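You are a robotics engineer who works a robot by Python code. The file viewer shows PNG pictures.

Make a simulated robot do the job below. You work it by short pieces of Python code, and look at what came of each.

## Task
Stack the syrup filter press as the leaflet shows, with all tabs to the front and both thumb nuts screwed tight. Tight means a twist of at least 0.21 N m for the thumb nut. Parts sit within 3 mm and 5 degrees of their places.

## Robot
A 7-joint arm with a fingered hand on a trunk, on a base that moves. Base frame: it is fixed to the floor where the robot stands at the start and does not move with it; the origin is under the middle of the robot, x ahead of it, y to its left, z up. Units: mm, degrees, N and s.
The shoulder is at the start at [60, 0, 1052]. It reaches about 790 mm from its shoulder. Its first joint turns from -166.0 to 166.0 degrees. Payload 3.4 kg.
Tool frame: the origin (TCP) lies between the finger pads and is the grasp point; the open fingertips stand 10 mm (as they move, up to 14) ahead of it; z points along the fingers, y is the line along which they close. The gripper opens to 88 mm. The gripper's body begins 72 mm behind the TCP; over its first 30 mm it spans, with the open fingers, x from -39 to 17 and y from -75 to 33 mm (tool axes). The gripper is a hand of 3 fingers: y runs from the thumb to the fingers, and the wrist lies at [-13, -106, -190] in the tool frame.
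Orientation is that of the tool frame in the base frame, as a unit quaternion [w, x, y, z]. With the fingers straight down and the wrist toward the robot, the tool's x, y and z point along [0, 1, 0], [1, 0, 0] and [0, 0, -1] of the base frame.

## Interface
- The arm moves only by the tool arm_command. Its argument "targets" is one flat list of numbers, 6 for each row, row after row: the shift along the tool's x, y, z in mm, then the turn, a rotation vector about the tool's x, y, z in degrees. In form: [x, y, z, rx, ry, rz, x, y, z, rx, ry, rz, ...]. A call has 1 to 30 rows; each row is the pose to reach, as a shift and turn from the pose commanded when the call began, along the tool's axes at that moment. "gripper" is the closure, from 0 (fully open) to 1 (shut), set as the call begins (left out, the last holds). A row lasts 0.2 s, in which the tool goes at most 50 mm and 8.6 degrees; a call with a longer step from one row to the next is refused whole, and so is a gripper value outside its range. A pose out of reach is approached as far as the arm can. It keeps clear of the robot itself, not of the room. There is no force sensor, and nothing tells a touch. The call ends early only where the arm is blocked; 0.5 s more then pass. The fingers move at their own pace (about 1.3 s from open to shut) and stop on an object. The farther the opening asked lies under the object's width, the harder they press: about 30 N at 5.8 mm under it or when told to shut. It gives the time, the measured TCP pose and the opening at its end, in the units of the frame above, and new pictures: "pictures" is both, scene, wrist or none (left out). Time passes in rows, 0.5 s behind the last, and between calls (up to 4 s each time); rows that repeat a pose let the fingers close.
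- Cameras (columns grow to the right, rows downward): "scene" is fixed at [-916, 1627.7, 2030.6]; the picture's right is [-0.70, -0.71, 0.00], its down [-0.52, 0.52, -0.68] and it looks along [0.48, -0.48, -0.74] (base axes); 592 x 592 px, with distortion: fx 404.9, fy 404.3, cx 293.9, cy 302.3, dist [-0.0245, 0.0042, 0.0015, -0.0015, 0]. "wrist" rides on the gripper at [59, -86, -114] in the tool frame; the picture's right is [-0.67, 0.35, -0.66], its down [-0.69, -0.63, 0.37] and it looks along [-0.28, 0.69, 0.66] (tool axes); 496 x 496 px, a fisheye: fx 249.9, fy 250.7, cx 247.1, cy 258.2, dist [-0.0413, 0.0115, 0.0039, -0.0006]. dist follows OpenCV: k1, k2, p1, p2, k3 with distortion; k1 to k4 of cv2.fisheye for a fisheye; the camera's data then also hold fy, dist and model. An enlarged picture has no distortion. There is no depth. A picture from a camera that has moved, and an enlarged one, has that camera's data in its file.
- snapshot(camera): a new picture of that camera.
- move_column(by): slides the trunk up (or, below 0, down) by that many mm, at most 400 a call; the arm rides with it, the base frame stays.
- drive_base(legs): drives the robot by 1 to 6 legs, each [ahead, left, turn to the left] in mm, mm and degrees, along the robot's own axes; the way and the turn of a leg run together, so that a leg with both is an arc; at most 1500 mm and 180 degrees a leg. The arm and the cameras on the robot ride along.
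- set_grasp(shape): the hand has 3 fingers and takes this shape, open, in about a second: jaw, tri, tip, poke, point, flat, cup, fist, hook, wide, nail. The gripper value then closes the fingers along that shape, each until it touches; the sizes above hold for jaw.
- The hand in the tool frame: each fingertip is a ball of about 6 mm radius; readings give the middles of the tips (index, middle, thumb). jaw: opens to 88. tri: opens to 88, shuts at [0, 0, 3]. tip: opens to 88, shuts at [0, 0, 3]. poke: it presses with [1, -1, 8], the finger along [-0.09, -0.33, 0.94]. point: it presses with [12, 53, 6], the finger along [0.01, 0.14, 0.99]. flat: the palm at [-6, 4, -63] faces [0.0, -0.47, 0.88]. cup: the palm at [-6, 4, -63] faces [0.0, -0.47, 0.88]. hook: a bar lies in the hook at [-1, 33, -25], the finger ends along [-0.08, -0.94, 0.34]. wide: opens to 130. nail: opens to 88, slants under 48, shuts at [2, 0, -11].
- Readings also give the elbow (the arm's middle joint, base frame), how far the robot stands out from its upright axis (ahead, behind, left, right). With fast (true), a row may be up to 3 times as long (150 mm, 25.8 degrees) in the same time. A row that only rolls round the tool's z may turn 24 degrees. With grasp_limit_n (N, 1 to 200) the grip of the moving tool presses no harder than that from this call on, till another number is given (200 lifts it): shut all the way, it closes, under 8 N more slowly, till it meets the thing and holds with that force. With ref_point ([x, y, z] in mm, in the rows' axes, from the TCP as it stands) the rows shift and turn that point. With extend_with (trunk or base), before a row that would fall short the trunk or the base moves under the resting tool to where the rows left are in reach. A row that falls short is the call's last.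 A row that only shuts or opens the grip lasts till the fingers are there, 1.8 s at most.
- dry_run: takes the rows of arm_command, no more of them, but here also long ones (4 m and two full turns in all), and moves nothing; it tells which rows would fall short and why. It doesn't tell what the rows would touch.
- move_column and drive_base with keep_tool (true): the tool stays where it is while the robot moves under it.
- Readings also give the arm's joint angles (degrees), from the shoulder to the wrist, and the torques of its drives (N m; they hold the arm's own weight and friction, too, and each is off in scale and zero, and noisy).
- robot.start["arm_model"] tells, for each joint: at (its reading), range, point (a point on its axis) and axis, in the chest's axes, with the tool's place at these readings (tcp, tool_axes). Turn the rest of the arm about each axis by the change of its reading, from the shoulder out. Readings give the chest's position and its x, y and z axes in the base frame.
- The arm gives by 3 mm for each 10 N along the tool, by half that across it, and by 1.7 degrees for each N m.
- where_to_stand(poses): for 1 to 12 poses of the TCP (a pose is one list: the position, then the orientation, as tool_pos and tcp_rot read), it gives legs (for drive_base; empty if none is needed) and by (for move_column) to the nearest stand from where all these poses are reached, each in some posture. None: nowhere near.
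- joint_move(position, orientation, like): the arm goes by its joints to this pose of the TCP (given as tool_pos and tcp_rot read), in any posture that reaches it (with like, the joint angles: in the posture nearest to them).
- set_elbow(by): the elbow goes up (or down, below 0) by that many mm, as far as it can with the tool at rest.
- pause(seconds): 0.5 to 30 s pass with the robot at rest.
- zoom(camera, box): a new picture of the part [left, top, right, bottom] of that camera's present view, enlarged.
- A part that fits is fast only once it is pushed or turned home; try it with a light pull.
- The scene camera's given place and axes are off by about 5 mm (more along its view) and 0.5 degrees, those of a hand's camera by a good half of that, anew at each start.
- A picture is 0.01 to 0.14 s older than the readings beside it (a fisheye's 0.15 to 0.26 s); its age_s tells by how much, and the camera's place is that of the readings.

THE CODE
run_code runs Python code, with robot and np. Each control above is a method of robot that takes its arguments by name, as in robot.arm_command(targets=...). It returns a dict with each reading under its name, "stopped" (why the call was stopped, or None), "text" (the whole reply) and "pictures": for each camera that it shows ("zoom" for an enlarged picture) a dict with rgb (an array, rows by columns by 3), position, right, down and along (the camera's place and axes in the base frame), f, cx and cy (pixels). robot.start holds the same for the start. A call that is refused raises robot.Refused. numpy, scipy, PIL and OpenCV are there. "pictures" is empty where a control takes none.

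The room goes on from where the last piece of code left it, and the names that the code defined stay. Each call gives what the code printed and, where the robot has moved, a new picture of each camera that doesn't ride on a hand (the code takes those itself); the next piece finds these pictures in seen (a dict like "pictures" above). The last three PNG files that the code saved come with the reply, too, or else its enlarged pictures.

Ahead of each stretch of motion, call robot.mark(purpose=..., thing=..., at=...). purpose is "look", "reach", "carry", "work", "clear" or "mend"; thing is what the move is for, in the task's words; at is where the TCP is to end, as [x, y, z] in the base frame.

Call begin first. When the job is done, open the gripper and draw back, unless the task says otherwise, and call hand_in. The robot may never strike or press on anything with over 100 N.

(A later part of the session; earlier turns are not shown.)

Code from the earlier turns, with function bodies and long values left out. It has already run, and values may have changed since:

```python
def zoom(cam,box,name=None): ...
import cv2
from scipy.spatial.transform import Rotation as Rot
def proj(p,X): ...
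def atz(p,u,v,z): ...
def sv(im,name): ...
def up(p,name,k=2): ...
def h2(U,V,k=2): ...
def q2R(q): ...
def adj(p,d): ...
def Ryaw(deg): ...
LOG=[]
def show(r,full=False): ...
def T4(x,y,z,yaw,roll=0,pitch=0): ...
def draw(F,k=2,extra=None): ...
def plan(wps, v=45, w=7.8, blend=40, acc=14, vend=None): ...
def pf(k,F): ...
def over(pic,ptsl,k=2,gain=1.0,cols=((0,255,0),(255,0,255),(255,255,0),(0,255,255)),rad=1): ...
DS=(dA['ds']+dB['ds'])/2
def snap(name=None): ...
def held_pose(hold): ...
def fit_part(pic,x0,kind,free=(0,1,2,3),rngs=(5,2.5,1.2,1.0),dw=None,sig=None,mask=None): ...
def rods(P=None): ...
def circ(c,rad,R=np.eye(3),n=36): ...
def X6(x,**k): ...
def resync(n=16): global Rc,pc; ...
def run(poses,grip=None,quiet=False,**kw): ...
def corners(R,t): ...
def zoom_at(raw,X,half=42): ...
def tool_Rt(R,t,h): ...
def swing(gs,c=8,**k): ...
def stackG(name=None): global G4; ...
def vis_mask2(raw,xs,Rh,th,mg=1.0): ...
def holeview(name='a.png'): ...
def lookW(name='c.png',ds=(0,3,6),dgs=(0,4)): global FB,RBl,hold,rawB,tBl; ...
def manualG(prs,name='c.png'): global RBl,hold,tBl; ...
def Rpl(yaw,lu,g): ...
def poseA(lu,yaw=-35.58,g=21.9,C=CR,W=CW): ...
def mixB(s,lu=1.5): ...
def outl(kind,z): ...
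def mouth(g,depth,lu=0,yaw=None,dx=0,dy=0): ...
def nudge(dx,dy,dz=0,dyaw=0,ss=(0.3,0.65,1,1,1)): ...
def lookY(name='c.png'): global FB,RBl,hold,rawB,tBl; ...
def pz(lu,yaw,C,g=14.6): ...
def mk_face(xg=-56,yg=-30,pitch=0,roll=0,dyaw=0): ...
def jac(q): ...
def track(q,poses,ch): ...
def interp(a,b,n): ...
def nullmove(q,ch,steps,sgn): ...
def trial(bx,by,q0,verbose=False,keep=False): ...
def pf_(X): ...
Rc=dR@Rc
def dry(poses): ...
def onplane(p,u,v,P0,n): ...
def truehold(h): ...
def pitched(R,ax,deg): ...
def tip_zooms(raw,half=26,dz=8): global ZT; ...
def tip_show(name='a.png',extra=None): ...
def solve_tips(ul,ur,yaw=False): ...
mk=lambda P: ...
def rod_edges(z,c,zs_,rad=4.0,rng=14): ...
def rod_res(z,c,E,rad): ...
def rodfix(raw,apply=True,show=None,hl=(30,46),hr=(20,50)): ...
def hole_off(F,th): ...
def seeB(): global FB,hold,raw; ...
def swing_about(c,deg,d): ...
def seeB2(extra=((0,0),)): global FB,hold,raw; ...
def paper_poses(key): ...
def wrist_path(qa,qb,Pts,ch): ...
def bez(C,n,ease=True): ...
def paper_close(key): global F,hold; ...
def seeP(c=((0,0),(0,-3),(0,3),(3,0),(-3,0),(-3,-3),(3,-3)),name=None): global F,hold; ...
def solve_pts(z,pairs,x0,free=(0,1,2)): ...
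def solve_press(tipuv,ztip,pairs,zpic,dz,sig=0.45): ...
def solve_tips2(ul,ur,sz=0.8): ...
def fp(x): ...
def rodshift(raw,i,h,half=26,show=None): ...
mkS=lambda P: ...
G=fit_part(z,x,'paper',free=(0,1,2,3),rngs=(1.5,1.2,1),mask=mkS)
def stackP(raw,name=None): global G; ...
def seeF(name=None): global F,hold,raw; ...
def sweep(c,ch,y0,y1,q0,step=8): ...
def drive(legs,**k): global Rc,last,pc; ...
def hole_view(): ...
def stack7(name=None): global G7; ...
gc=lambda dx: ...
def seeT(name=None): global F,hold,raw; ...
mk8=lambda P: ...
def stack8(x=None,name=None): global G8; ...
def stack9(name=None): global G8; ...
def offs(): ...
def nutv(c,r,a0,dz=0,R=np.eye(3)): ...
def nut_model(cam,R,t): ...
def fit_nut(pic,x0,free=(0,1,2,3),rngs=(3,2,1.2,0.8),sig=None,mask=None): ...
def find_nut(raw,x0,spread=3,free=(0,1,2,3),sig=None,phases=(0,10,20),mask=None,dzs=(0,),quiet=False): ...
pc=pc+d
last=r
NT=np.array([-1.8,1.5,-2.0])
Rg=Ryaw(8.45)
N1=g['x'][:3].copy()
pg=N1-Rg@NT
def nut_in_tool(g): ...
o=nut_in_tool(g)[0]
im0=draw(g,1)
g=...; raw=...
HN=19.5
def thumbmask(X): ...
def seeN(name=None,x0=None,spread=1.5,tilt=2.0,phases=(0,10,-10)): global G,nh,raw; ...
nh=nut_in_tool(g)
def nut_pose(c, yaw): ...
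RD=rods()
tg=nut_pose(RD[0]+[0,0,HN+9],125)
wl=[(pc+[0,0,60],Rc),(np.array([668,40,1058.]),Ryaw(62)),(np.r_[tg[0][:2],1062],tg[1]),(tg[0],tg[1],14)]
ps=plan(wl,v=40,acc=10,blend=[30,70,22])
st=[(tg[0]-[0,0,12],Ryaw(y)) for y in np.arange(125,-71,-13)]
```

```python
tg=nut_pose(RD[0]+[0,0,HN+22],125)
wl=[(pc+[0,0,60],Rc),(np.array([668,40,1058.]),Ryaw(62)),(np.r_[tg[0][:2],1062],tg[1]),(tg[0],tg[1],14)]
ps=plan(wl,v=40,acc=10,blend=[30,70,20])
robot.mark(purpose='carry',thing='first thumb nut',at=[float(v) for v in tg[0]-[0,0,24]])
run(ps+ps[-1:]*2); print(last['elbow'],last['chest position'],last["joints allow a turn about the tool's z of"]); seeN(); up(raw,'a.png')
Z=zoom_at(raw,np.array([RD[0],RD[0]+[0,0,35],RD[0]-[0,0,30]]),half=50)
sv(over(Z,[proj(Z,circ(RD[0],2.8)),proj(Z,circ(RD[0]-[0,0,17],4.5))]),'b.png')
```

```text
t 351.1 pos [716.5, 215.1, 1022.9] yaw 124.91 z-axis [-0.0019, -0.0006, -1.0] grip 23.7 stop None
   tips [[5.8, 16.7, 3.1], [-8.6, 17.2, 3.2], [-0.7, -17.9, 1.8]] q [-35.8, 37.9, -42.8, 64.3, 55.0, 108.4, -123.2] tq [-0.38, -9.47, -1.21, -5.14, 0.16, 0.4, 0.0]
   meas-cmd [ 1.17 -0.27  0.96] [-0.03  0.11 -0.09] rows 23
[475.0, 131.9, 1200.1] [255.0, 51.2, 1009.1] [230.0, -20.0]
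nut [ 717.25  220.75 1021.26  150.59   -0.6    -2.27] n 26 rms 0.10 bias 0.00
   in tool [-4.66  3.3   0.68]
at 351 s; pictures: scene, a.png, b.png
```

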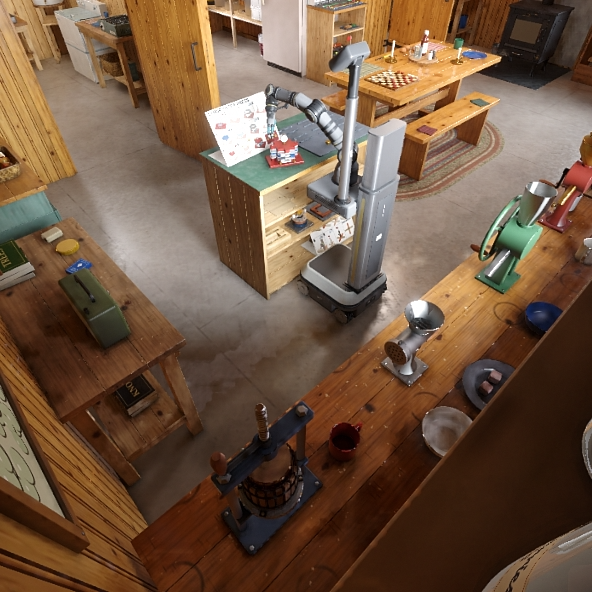

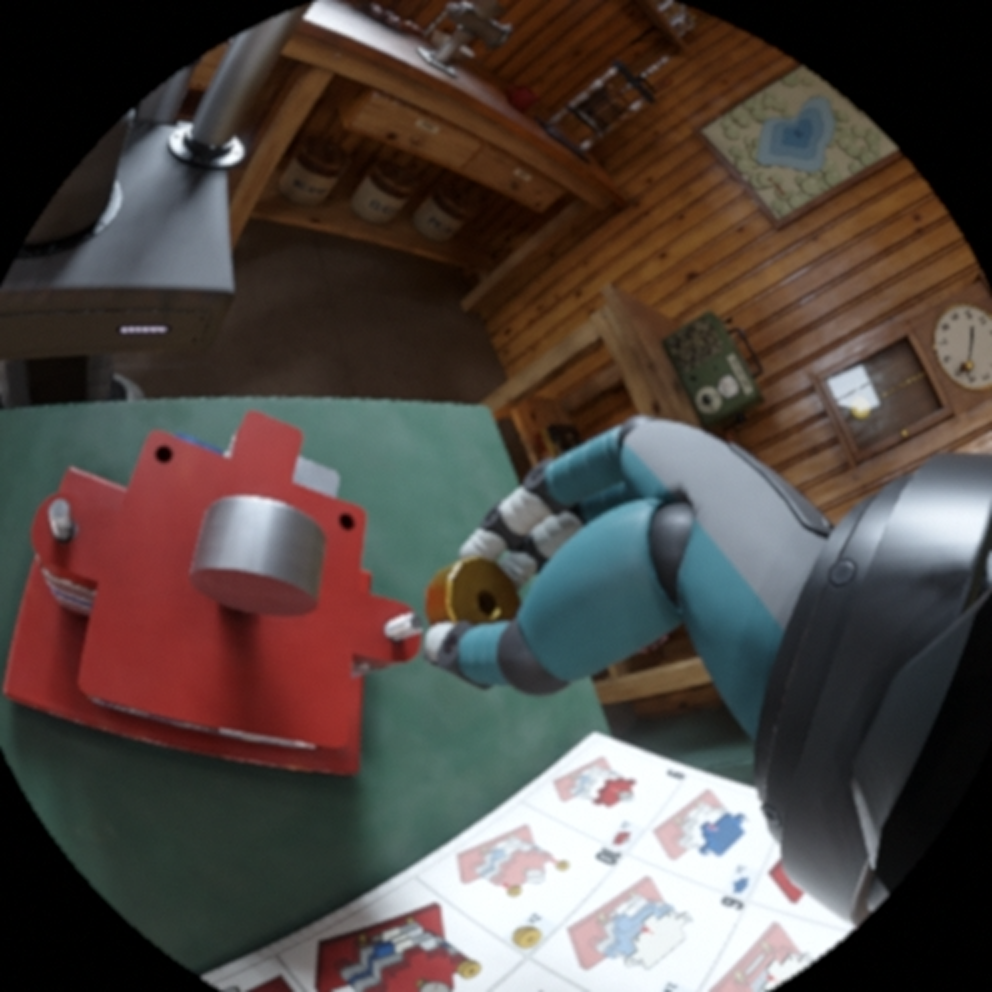

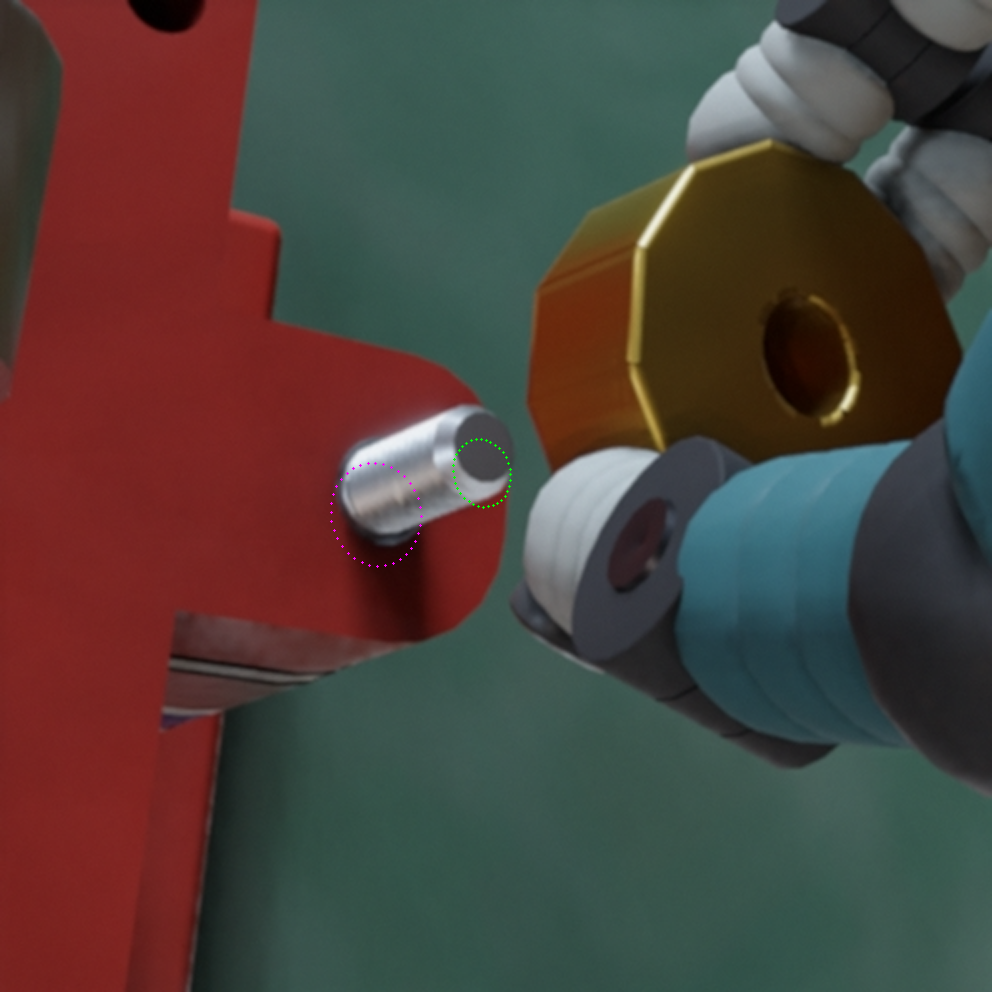

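```python
def fit_top(raw,x0,name=None,mask=None,free=(0,1,2,3),rngs=(4,2.5,1.5,1)):
    x0=X6(x0); pic=zoom_at(raw,corners(*T4(*x0))); best=None
    for dx,dy in ((0,0),(2,0),(-2,0),(0,2),(0,-2)):
        try: g=fit_part(pic,x0+[dx,dy,0,0,0,0],'top',free=free,rngs=rngs,mask=mask)
        except Exception: continue
        if best is None or g['n']-100*g['rms']>best['n']-100*best['rms']: best=g
    pf('plate',best)
    if name: sv(draw(best),name)
    return best
FT=fit_top(raw,[685.3,158.6,964.8,-27.8],'c.png')
R,t=T4(*FT['x']); print('holes',t+R@[0,68,0],t+R@[0,-68,0])
tip=atz(Z,*h2(484,446),FT['x'][2]+17.1); print('tip',tip)
nh=(np.array([-3.45,1.95,-1.4]),nh[1]); print('nut',pc+Rc@nh[0])
zs=adj(zoom('scene',[258,122,286,150]),DS); sv(cv2.resize(np.asarray(zs['rgb'])[100:500,100:500],None,fx=2.5,fy=2.5,interpolation=cv2.INTER_CUBIC),'s.png')
print((proj(zs,np.array([tip,tip+[0,0,22],tip+[0,0,41]]))+0.5-100)*2.5-0.5)
```

```text
plate [683.77 160.21 963.72 -27.38   0.     0.  ] n 105 rms 0.18 bias 0.12
holes [715.04 220.6  963.72] [652.49  99.83 963.72]
tip [714.94 220.66 980.82]
nut [ 717.03  218.95 1023.34]
[[479.96 758.79]
 [473.18 612.33]
 [467.25 484.09]]
at 351 s; pictures: c.png, s.png
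```

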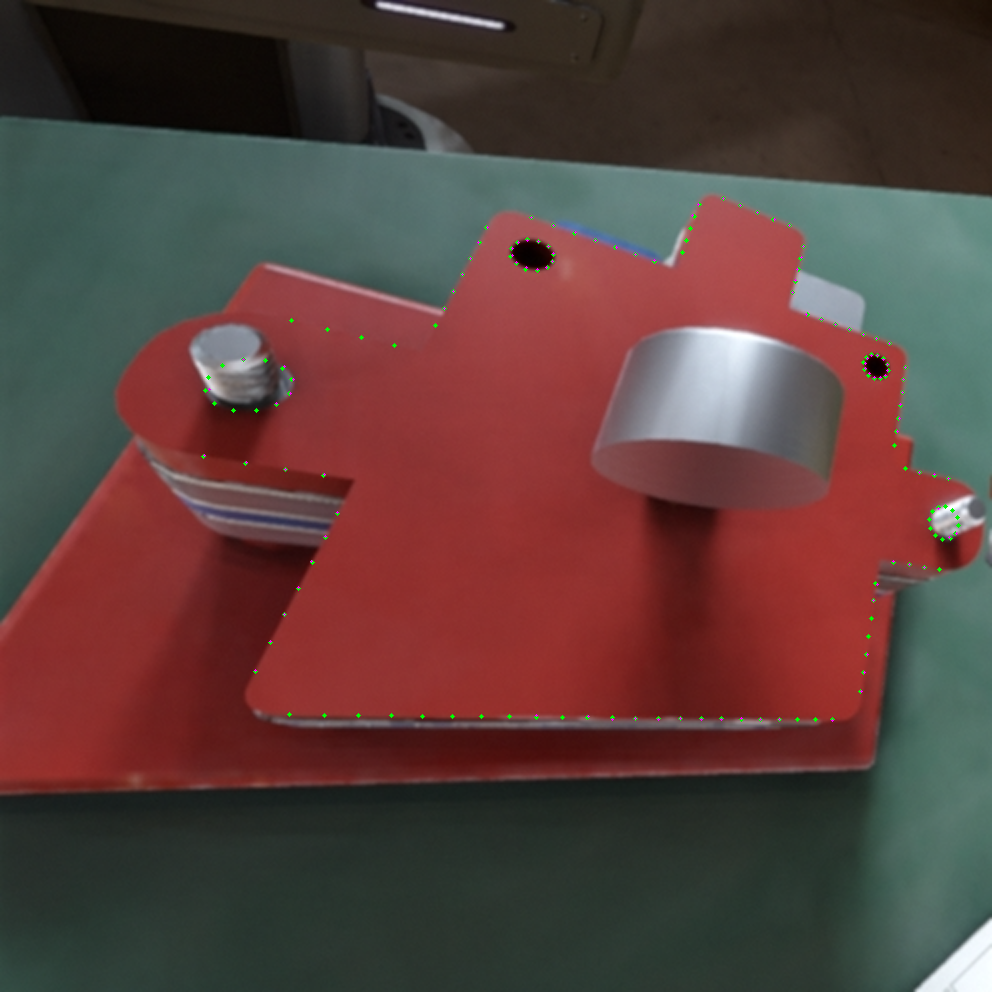

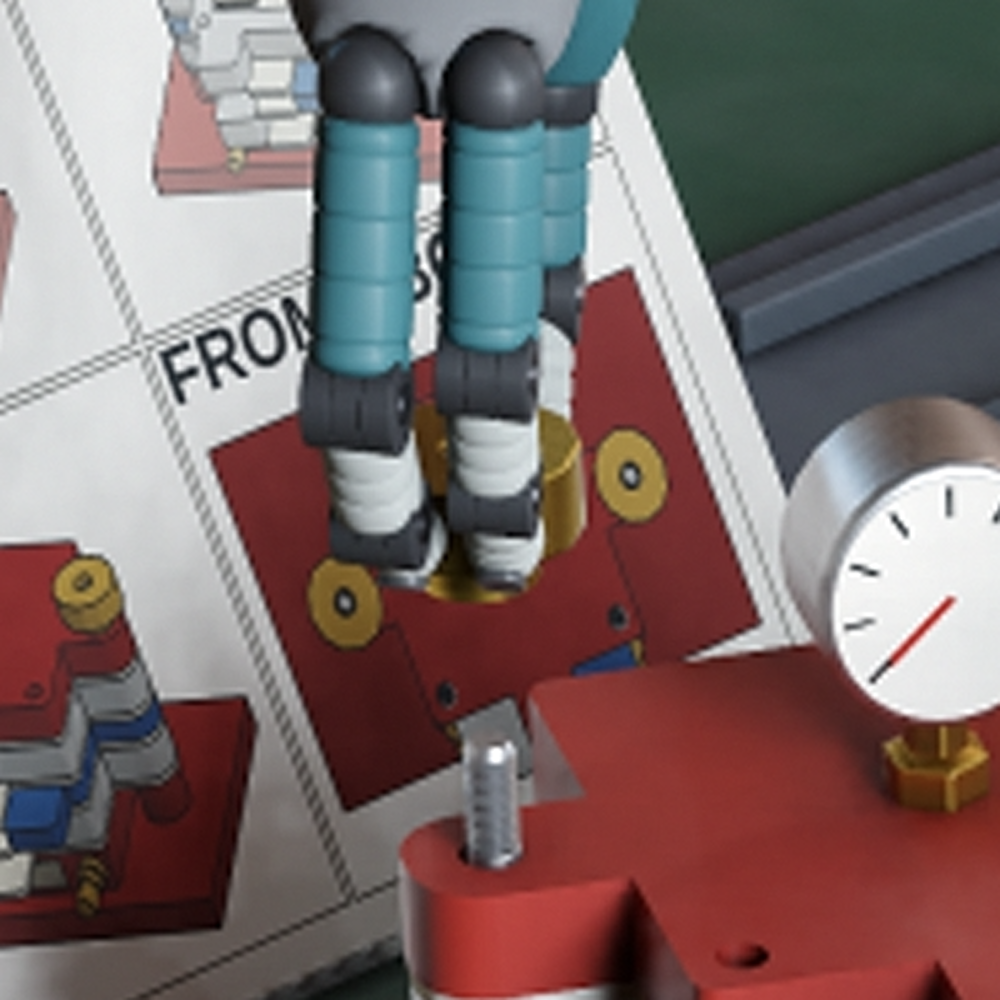

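```python
TIP=tip.copy(); OFFT=[tip-FT['x'][:3],None]; YAW=125
tg=nut_pose(TIP+[0,0,HN+2.5],YAW); ps=plan([(tg[0],tg[1],9)],acc=6); run(ps+ps[-1:]*2)
raw=snap(); FT=fit_top(raw,FT['x']); TIP=FT['x'][:3]+OFFT[0]
G=find_nut(raw,held_pose(nh),spread=1.0,free=(0,1,3),phases=(0,),mask=thumbmask); print(nut_in_tool(G)[0]); print('nut-tip',G['x'][:3]-TIP-[0,0,HN]); sv(draw(G,1),'b.png')
def sceneN(box=[258,122,286,150],name='s.png',crop=(150,250,330,430),k=5):
    zs=adj(zoom('scene',box),DS); a=np.asarray(zs['rgb'])[crop[1]:crop[3],crop[0]:crop[2]]; sv(cv2.resize(a,None,fx=k,fy=k,interpolation=cv2.INTER_CUBIC),name); return zs
zs=sceneN(crop=(200,290,380,470))
```

```text
t 352.4 pos [712.9, 217.3, 1002.1] yaw 124.91 z-axis [-0.0019, -0.0006, -1.0] grip 23.7 stop None
   tips [[5.8, 16.7, 3.1], [-8.6, 17.2, 3.2], [-0.7, -17.9, 1.8]] q [-37.1, 37.5, -42.4, 68.8, 54.1, 105.1, -125.5] tq [-0.35, -9.31, -1.24, -5.06, 0.16, 0.37, -0.03]
   meas-cmd [-0.33  0.21  0.68] [-0.03  0.11 -0.09] rows 6
plate [684.8  160.51 963.41 -27.39   0.     0.  ] n 99 rms 0.18 bias 0.12
nut [ 715.55  220.31 1002.82  152.08   -0.6    -2.27] n 21 rms 0.17 bias 0.00
[-3.75  1.31 -1.4 ]
nut-tip [-0.43 -0.64  2.82]
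at 352 s; pictures: scene, b.png, s.png
```

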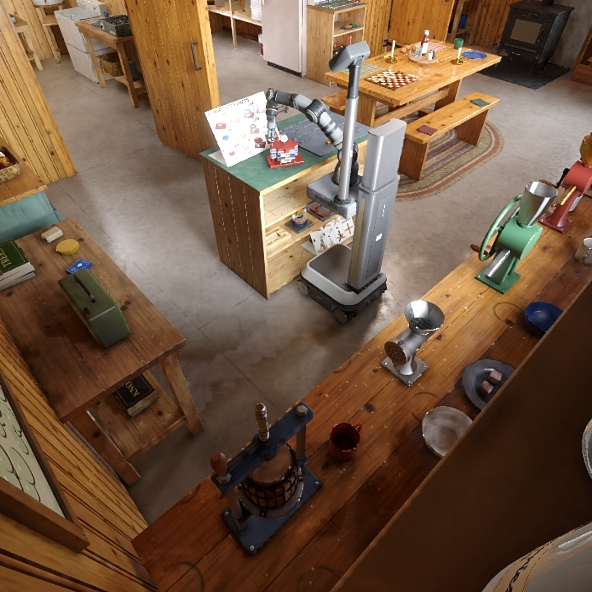

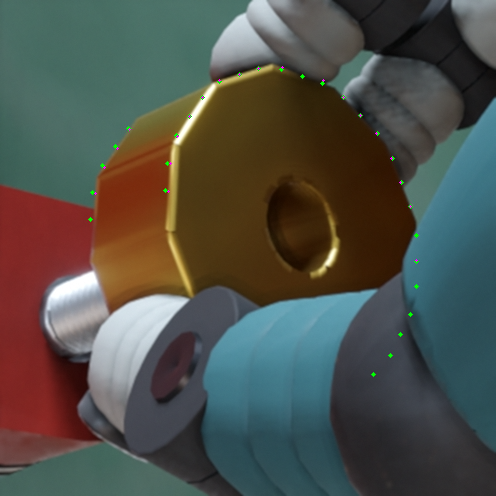

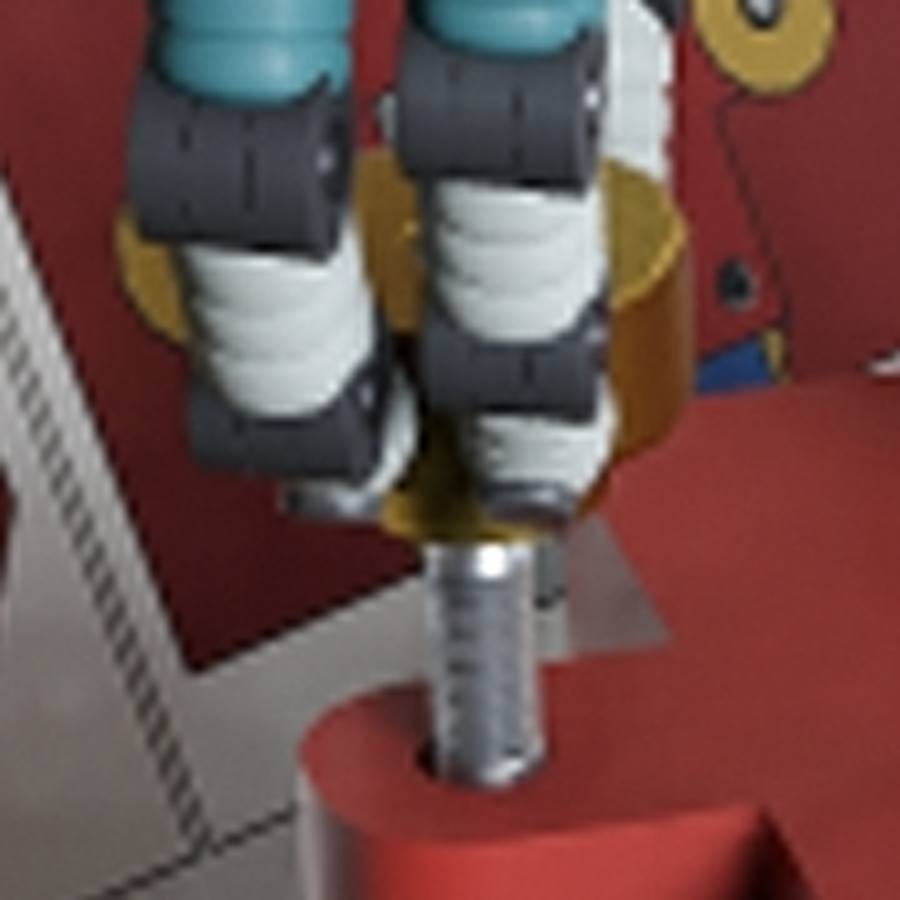

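```python
p1=pc+[0.5,0.4,-3.5]; p2=pc+[0.5,0.4,-7.5]
run([(p1,Rc),(p2,Rc),(p2,Rc),(p2,Rc)])
def state(name='b.png'):
    global raw,FT,TIP,G
    raw=snap(); FT=fit_top(raw,FT['x']); TIP=FT['x'][:3]+OFFT[0]
    G=find_nut(raw,held_pose(nh),spread=1.0,free=range(6),phases=(0,10,-10),sig=(9,9,9,9,2,2),mask=thumbmask); print('   in tool',nut_in_tool(G)[0],'nut-tip',G['x'][:3]-TIP-[0,0,HN])
    # on the rod's axis
    o=raw['position']; d=G['x'][:3]-o; s=((TIP-o)[:2]@d[:2])/(d[:2]@d[:2]); X=o+s*d; print('   if on axis: side %.2f, bottom-tip %.2f'%(np.linalg.norm((X-TIP)[:2]),X[2]-HN-TIP[2]),'in tool',Rc.T@(X-pc))
    if name: sv(draw(G,1),name)
state(); zs=sceneN(crop=(200,290,380,470))
```

```text
t 353.3 pos [712.4, 217.9, 994.2] yaw 124.91 z-axis [-0.0019, -0.0006, -1.0] grip 23.7 stop None
   tips [[5.8, 16.7, 3.1], [-8.6, 17.2, 3.2], [-0.7, -17.9, 1.8]] q [-37.0, 37.8, -42.1, 69.7, 54.0, 104.1, -126.3] tq [-0.46, -9.4, -1.28, -5.05, 0.14, 0.44, -0.01]
   meas-cmd [-1.33  0.41  0.28] [-0.03  0.11 -0.09] rows 4
plate [684.26 161.1  963.57 -27.47   0.     0.  ] n 104 rms 0.19 bias 0.12
nut [715.59 223.42 992.57 150.77  -0.59  -2.51] n 28 rms 0.11 bias 0.00
   in tool [-4.93  3.79  1.35] nut-tip [ 0.16  1.87 -7.6 ]
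   if on axis: side 0.18, bottom-tip -5.63 in tool [-3.87  2.25 -0.62]
at 353 s; pictures: scene, b.png, s.png
```

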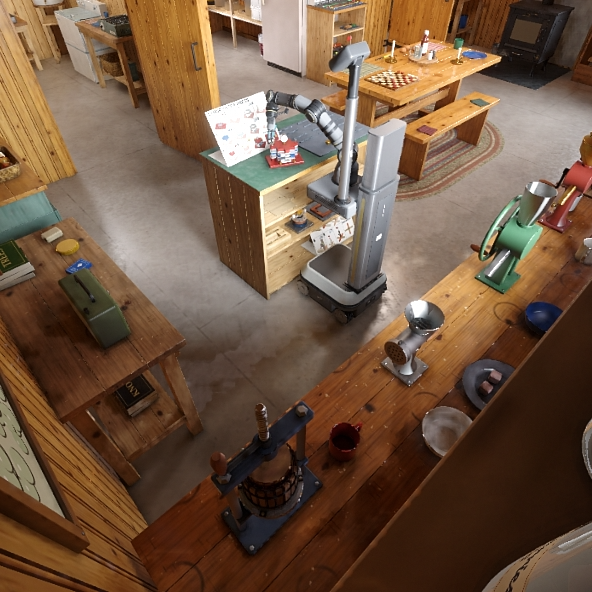

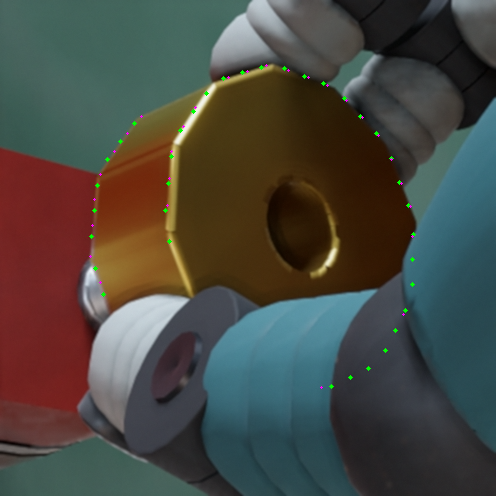

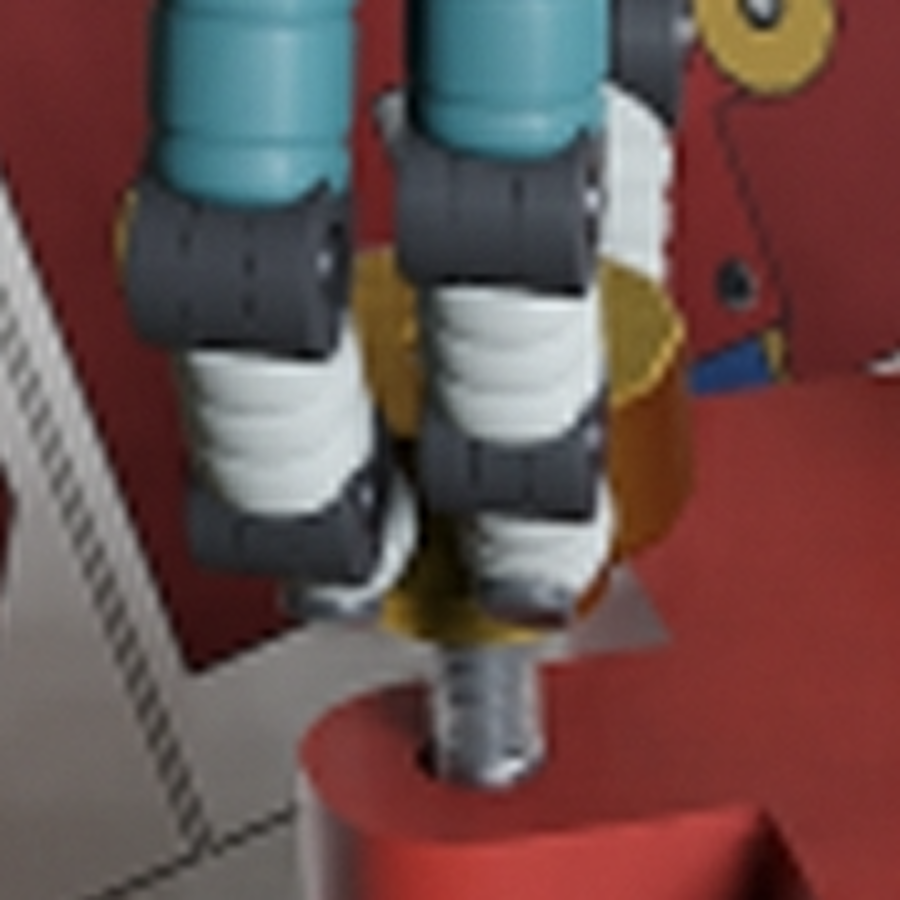

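```python
p2=pc+[0.2,0,-4]
run([(p2,Rc),(p2,Rc),(p2,Rc)]); state(); zs=sceneN(crop=(200,290,380,470))
```

```text
t 354.0 pos [712.1, 217.9, 989.6] yaw 124.91 z-axis [-0.0019, -0.0006, -1.0] grip 23.7 stop None
   tips [[5.8, 16.7, 3.1], [-8.6, 17.2, 3.2], [-0.7, -17.9, 1.8]] q [-37.2, 37.8, -42.1, 70.5, 53.9, 103.5, -126.7] tq [-0.4, -9.08, -1.23, -4.96, 0.15, 0.38, 0.0]
   meas-cmd [-1.83  0.41 -0.32] [-0.03  0.11 -0.09] rows 3
plate [685.2  160.98 963.07 -27.44   0.     0.  ] n 105 rms 0.18 bias 0.12
nut [715.96 221.93 990.32 151.65  -0.65  -1.35] n 24 rms 0.06 bias 0.00
   in tool [-4.21  2.48 -0.4 ] nut-tip [-0.42  0.5  -9.35]
   if on axis: side 0.42, bottom-tip -8.82 in tool [-3.92  2.06 -0.93]
at 354 s; pictures: scene, b.png, s.png
```

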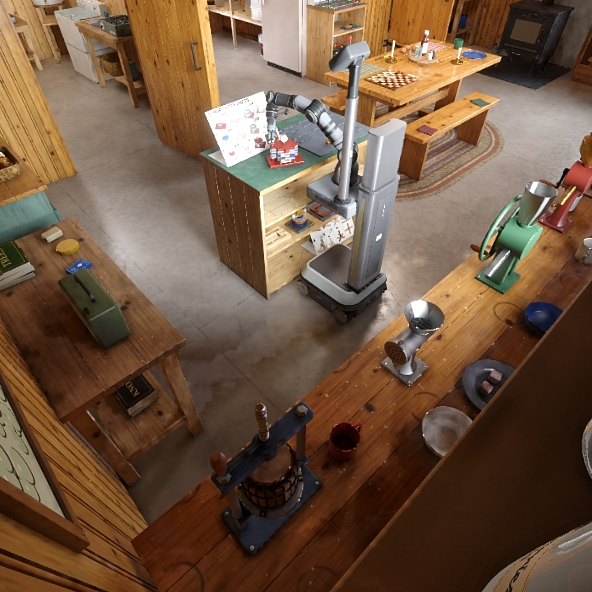

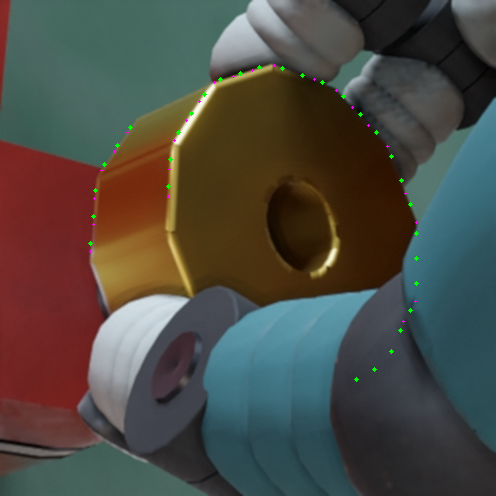

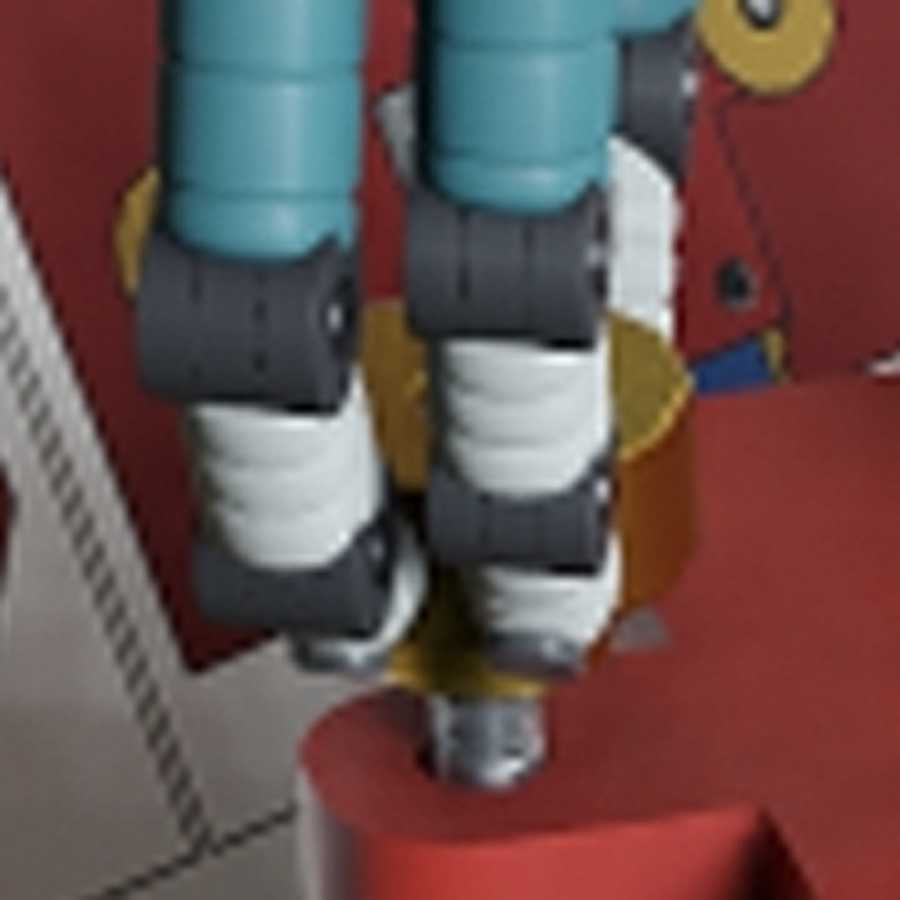

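```python
p2=pc+[0.4,0,-4]
run([(p2,Rc),(p2,Rc),(p2,Rc)]); state(); zs=sceneN(crop=(200,290,380,470))
```

```text
t 354.7 pos [713.3, 217.9, 986.3] yaw 124.91 z-axis [-0.0019, -0.0006, -1.0] grip 23.1 stop None
   tips [[5.8, 16.7, 3.1], [-8.6, 17.2, 3.2], [-0.7, -17.9, 1.8]] q [-37.0, 38.1, -41.9, 70.7, 54.0, 103.2, -127.1] tq [0.55, -9.39, -1.66, -5.31, 0.09, -0.15, -0.08]
   meas-cmd [-1.03  0.41  0.38] [-0.03  0.11 -0.09] rows 3
plate [685.04 160.97 963.17 -27.45   0.     0.  ] n 106 rms 0.17 bias 0.12
nut [716.12 221.61 986.69 152.02  -1.48  -1.16] n 27 rms 0.06 bias 0.00
   in tool [-3.83  2.35 -0.77] nut-tip [ -0.09   0.19 -13.08]
   if on axis: side 0.09, bottom-tip -12.88 in tool [-3.72  2.19 -0.97]
at 355 s; pictures: scene, b.png, s.png
```

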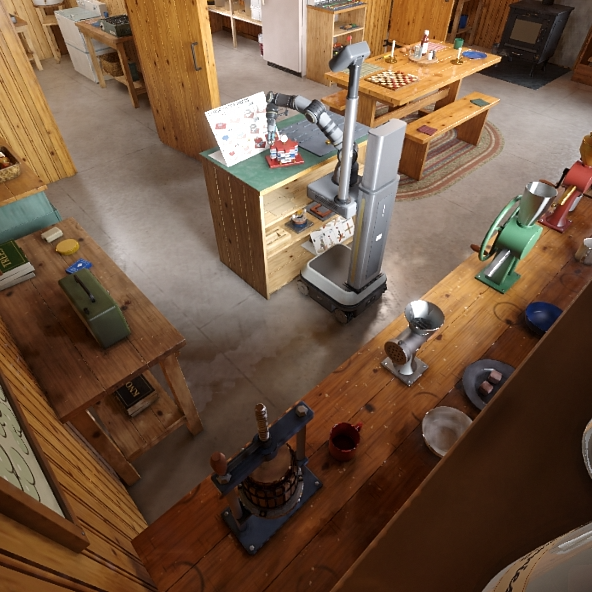

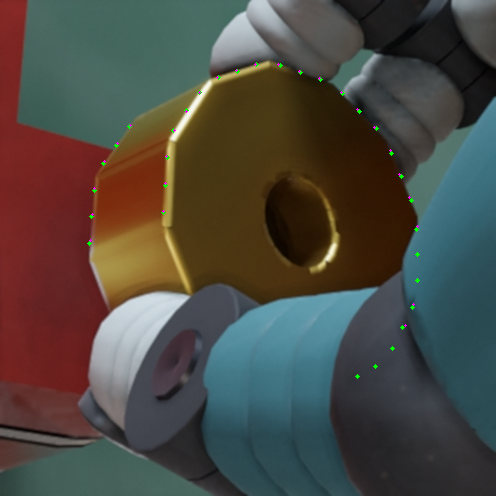

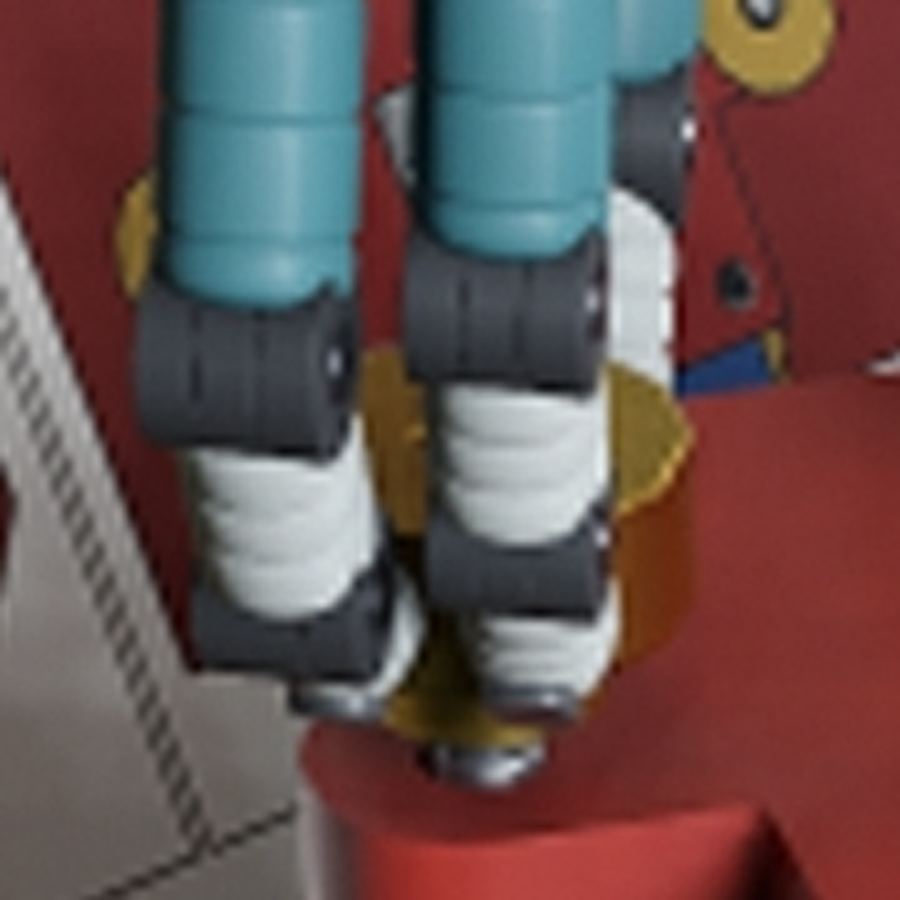

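```python
AXT=np.array([-2.9,0.25,0]); AXW=pc+Rc@AXT; print(AXW)
def turn_poses(y0,y1,z0,z1,axw,axt,step=8.4,zlead=None):
    n=int(np.ceil(abs(y1-y0)/step))+1; w=np.ones(n); w[0]=w[-1]=0.5; s=np.cumsum(w)/w.sum(); out=[]
    for k,u in enumerate(s):
        R=Ryaw(y0+(y1-y0)*u); z=z0+(z1-z0)*(u if zlead is None else min(1,u/zlead)); out.append((np.r_[axw[:2],z]-R@axt,R))
    return out
ps=turn_poses(125,35,pc[2],pc[2]-2.5,AXW,AXT,zlead=0.3)
robot.mark(purpose='work',thing='first thumb nut',at=[float(v) for v in ps[-1][0]])
run(ps+ps[-1:]); state(); zs=sceneN(crop=(200,290,380,470))
```

```text
[716.56 219.36 985.92]
t 357.6 pos [715.1, 222.0, 986.2] yaw 35.08 z-axis [0.0018, 0.0036, -1.0] grip 23.1 stop None
   tips [[5.8, 16.7, 3.1], [-8.7, 18.0, 3.4], [-0.7, -17.9, 1.8]] q [-72.7, 1.3, -55.6, 113.4, 23.0, 32.1, -33.8] tq [0.03, -3.4, -0.29, -4.58, -0.19, -0.5, -0.02]
   meas-cmd [0.4  0.41 2.78] [ 0.2  -0.11  0.08] rows 13
plate [686.14 159.89 962.9  -28.01   0.     0.  ] n 99 rms 0.16 bias 0.12
nut [720.32 219.75 983.28  64.08  -1.75  -2.53] n 25 rms 0.15 bias 0.00
   in tool [-4.73  3.56  0.14] nut-tip [  3.01  -0.58 -16.22]
   if on axis: side 0.61, bottom-tip -13.07 in tool [-3.02  1.08 -3.  ]
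at 358 s; pictures: scene, b.png, s.png
```

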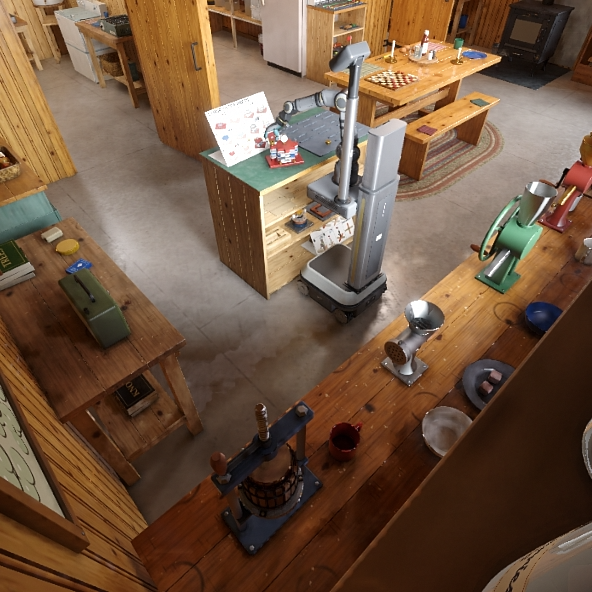

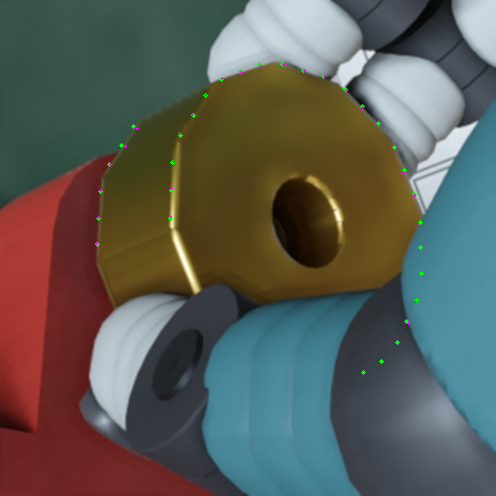

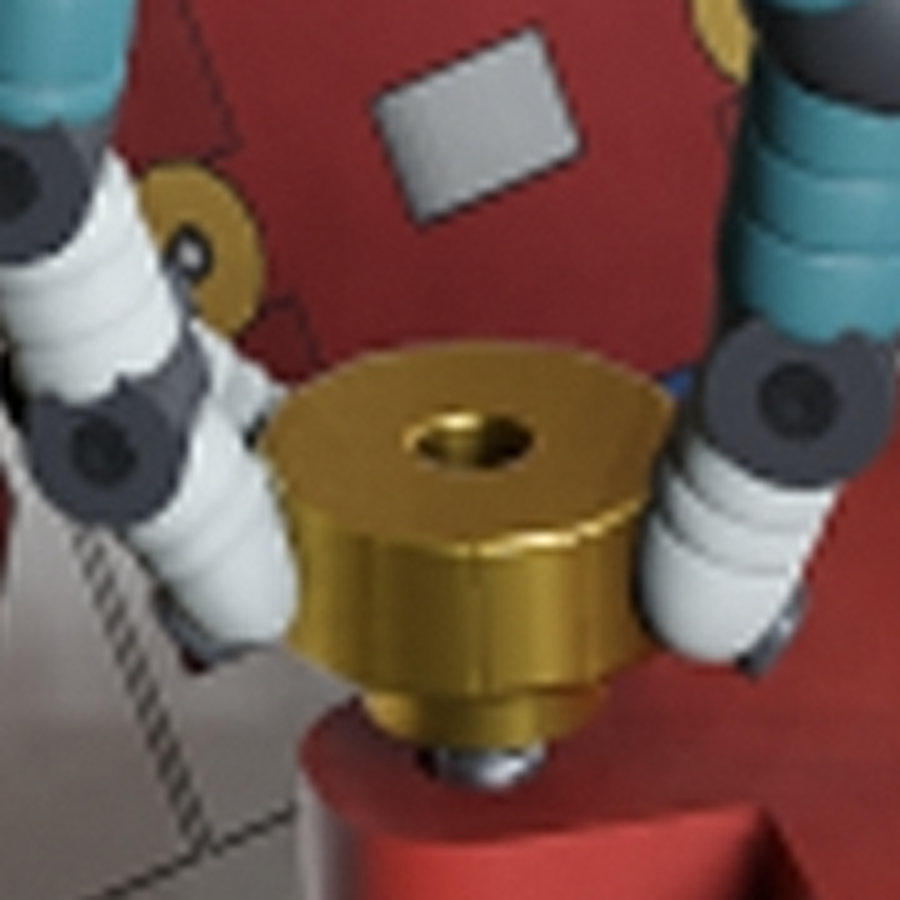

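```python
def neck_y(zs,x0=262,x1=312,y0=425,y1=452,sgn=1):
    a=np.asarray(zs['rgb']).astype(float); yl=(a[...,0]+a[...,1])/2-a[...,2]; gr=a[...,1]-a[...,2]
    pr=gr[y0:y1,x0:x1].mean(1); return pr
def neckpos(zs,c=(297,), rng=(425,456)):
    a=np.asarray(zs['rgb']).astype(float); gr=(a[...,1]-a[...,2])/(a.sum(2)+30); pr=gr[rng[0]:rng[1],c[0]-5:c[0]+5].mean(1); d=-np.diff(pr); k=np.argmax(d); w=np.clip(d[max(0,k-2):k+3],0,None)
    return rng[0]+0.5+(np.arange(max(0,k-2),k+3)[:len(w)]*w).sum()/w.sum()
print('neck',neckpos(zs))
ps=turn_poses(35,-70,pc[2],pc[2]+0.3,AXW,AXT)
robot.mark(purpose='work',thing='first thumb nut',at=[float(v) for v in ps[-1][0]])
run(ps+ps[-1:]); state(); zs=sceneN(crop=(200,290,380,470)); print('neck',neckpos(zs),last['elbow'])
```

```text
neck 439.3345994613229
t 360.9 pos [719.8, 221.2, 985.0] yaw -70.19 z-axis [0.0043, -0.0013, -1.0] grip 23.2 stop None
   tips [[5.8, 16.7, 3.1], [-8.0, 17.9, 3.3], [-0.7, -17.9, 1.8]] q [-76.2, 34.6, -55.7, 83.3, -9.2, 78.9, 96.9] tq [-0.76, -6.4, -1.0, -4.12, 0.12, 0.33, -0.02]
   meas-cmd [0.6  0.62 1.28] [-0.07 -0.25 -0.19] rows 15
plate [683.96 158.29 963.46 -27.95   0.     0.  ] n 79 rms 0.14 bias 0.12
nut [714.96 209.5  977.77 -39.83  -2.14  -4.07] n 26 rms 0.10 bias 0.00
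   in tool [-7.78  8.96  5.95] nut-tip [ -0.18  -9.23 -22.29]
   if on axis: side 2.10, bottom-tip -12.94 in tool [-2.71  1.53 -3.4 ]
neck 440.6557717592705 [383.9, 198.8, 1215.1]
at 361 s; pictures: scene, b.png, s.png
```

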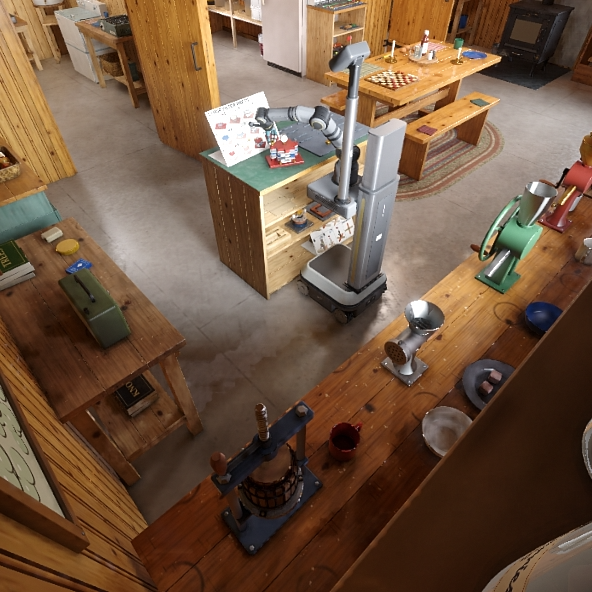

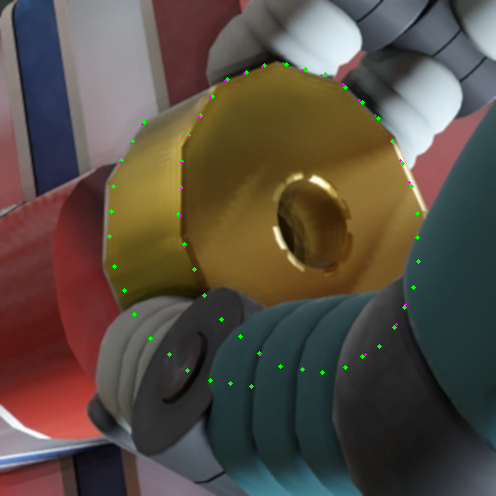

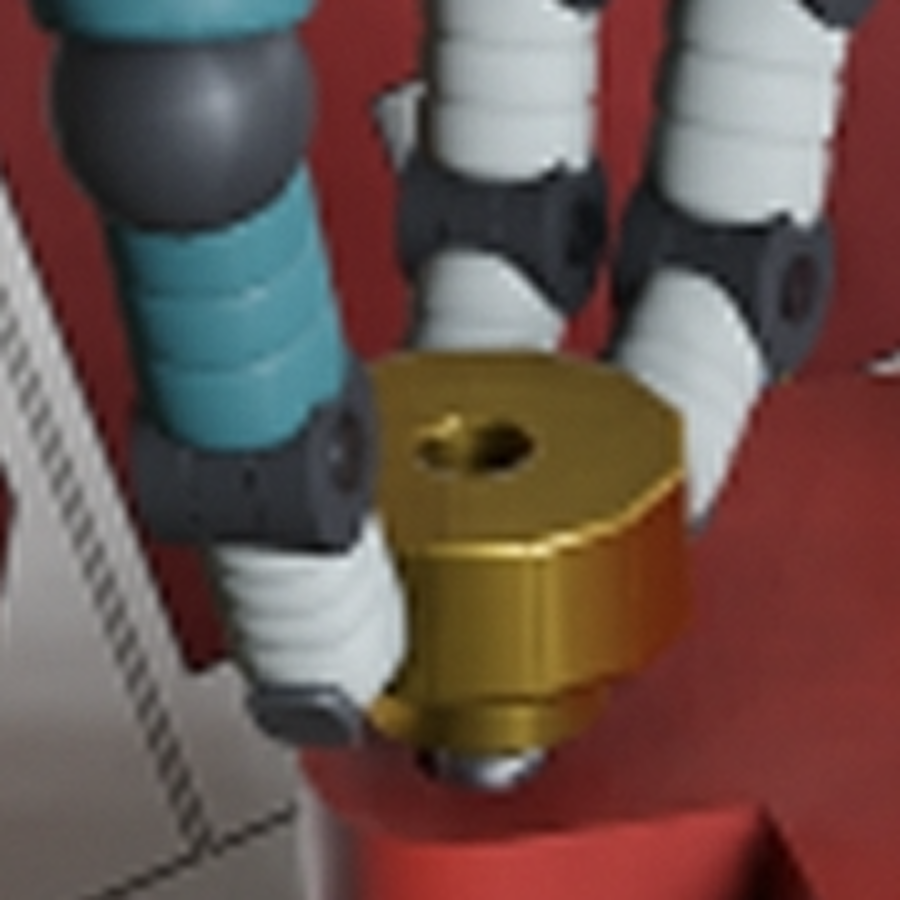

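```python
def yaw_now(): return np.degrees(np.arctan2(Rc[1,1],Rc[0,1]))
def roll(deg,dz=0,step=14,grip=None,still=0,tail=0,axt=None,quiet=False,**kw):
    # roll about the nut's axis; deg>0 is clockwise from above; dz>0 is down
    global pc,Rc,last
    axt=AXT if axt is None else axt
    n=int(np.ceil(abs(deg)/step))+1; w=np.ones(n); w[0]=w[-1]=0.5
    if step>11 and n>5: n+=1; w=np.ones(n); w[0]=w[-1]=0.35; w[1]=w[-2]=0.75
    s=np.r_[np.zeros(still),np.cumsum(w)/w.sum(),np.ones(tail)]
    t=[float(v) for u in s for v in (0,0,dz*u,0,0,deg*u)]
    if grip is not None: kw['gripper']=float(grip)
    r=robot.arm_command(targets=t,ref_point=[float(v) for v in axt],**kw); last=r; LOG.append(r)
    a=pc+Rc@(axt+[0,0,dz]); Rc=Rc@Rot.from_euler('z',deg,degrees=True).as_matrix(); pc=a-Rc@axt
    if r['stopped'] or 'out of reach' in r['text']: print('SHORT',r['text']); resync()
    if not quiet:
        show(r); print('   meas-cmd',np.array(r['tool_pos'])-pc,np.degrees(Rot.from_matrix(q2R(r['tcp_rot'])@Rc.T).as_rotvec()),'rows',len(s),'elbow',r['elbow'])
    return r
print(dry([(AXW-Ryaw(y)@AXT,Ryaw(y)) for y in np.arange(-60,141,10)]))
robot.mark(purpose='work',thing='first thumb nut',at=[float(v) for v in np.r_[AXW[:2],pc[2]]-Ryaw(135)@AXT])
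try: roll(-205,0,step=17,grip=0.49,still=1)
except robot.Refused as e: print('refused',e)
raw=snap(); FT=fit_top(raw,FT['x']); TIP=FT['x'][:3]+OFFT[0]
G=find_nut(raw,[*(TIP+[0,0,6]),0],spread=1.0,free=(0,1,2,3)); print('in tool',nut_in_tool(G)[0],G['x'][:3]-TIP); sv(draw(G,1),'b.png'); zs=sceneN(crop=(200,290,380,470)); print('neck',neckpos(zs))
```

```text
would fall short: row 19, 20, 21 (row 19: joint 6 at its end (1 is at the shoulder); short by 0.0 mm and 117.0 degrees; another posture of the arm reaches the last pose; with extend_with the robot looks for a place from which the rows are in reach)
t 365.6 pos [714.3, 216.8, 984.6] yaw 135.03 z-axis [0.0026, -0.0011, -1.0] grip 44.5 stop None
   tips [[5.3, 27.8, 2.2], [-10.5, 27.7, 2.7], [-0.2, -29.4, 1.7]] q [-34.0, 41.0, -37.6, 64.8, 50.2, 107.5, -133.1] tq [0.14, -9.27, -0.86, -5.14, 0.05, 0.47, -0.05]
   meas-cmd [-0.39 -0.33  0.88] [-0.06 -0.15  0.03] rows 16 elbow [488.9, 139.9, 1189.6]
plate [685.1  160.46 964.21 -26.66   0.     0.  ] n 110 rms 0.16 bias 0.12
nut [715.34 222.63 985.07  18.11   0.     0.  ] n 36 rms 0.17 bias 0.00
in tool [-4.34  3.43 -1.35] [-0.94  1.72  3.76]
neck 440.49960166306306
at 366 s; pictures: scene, b.png, s.png
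```

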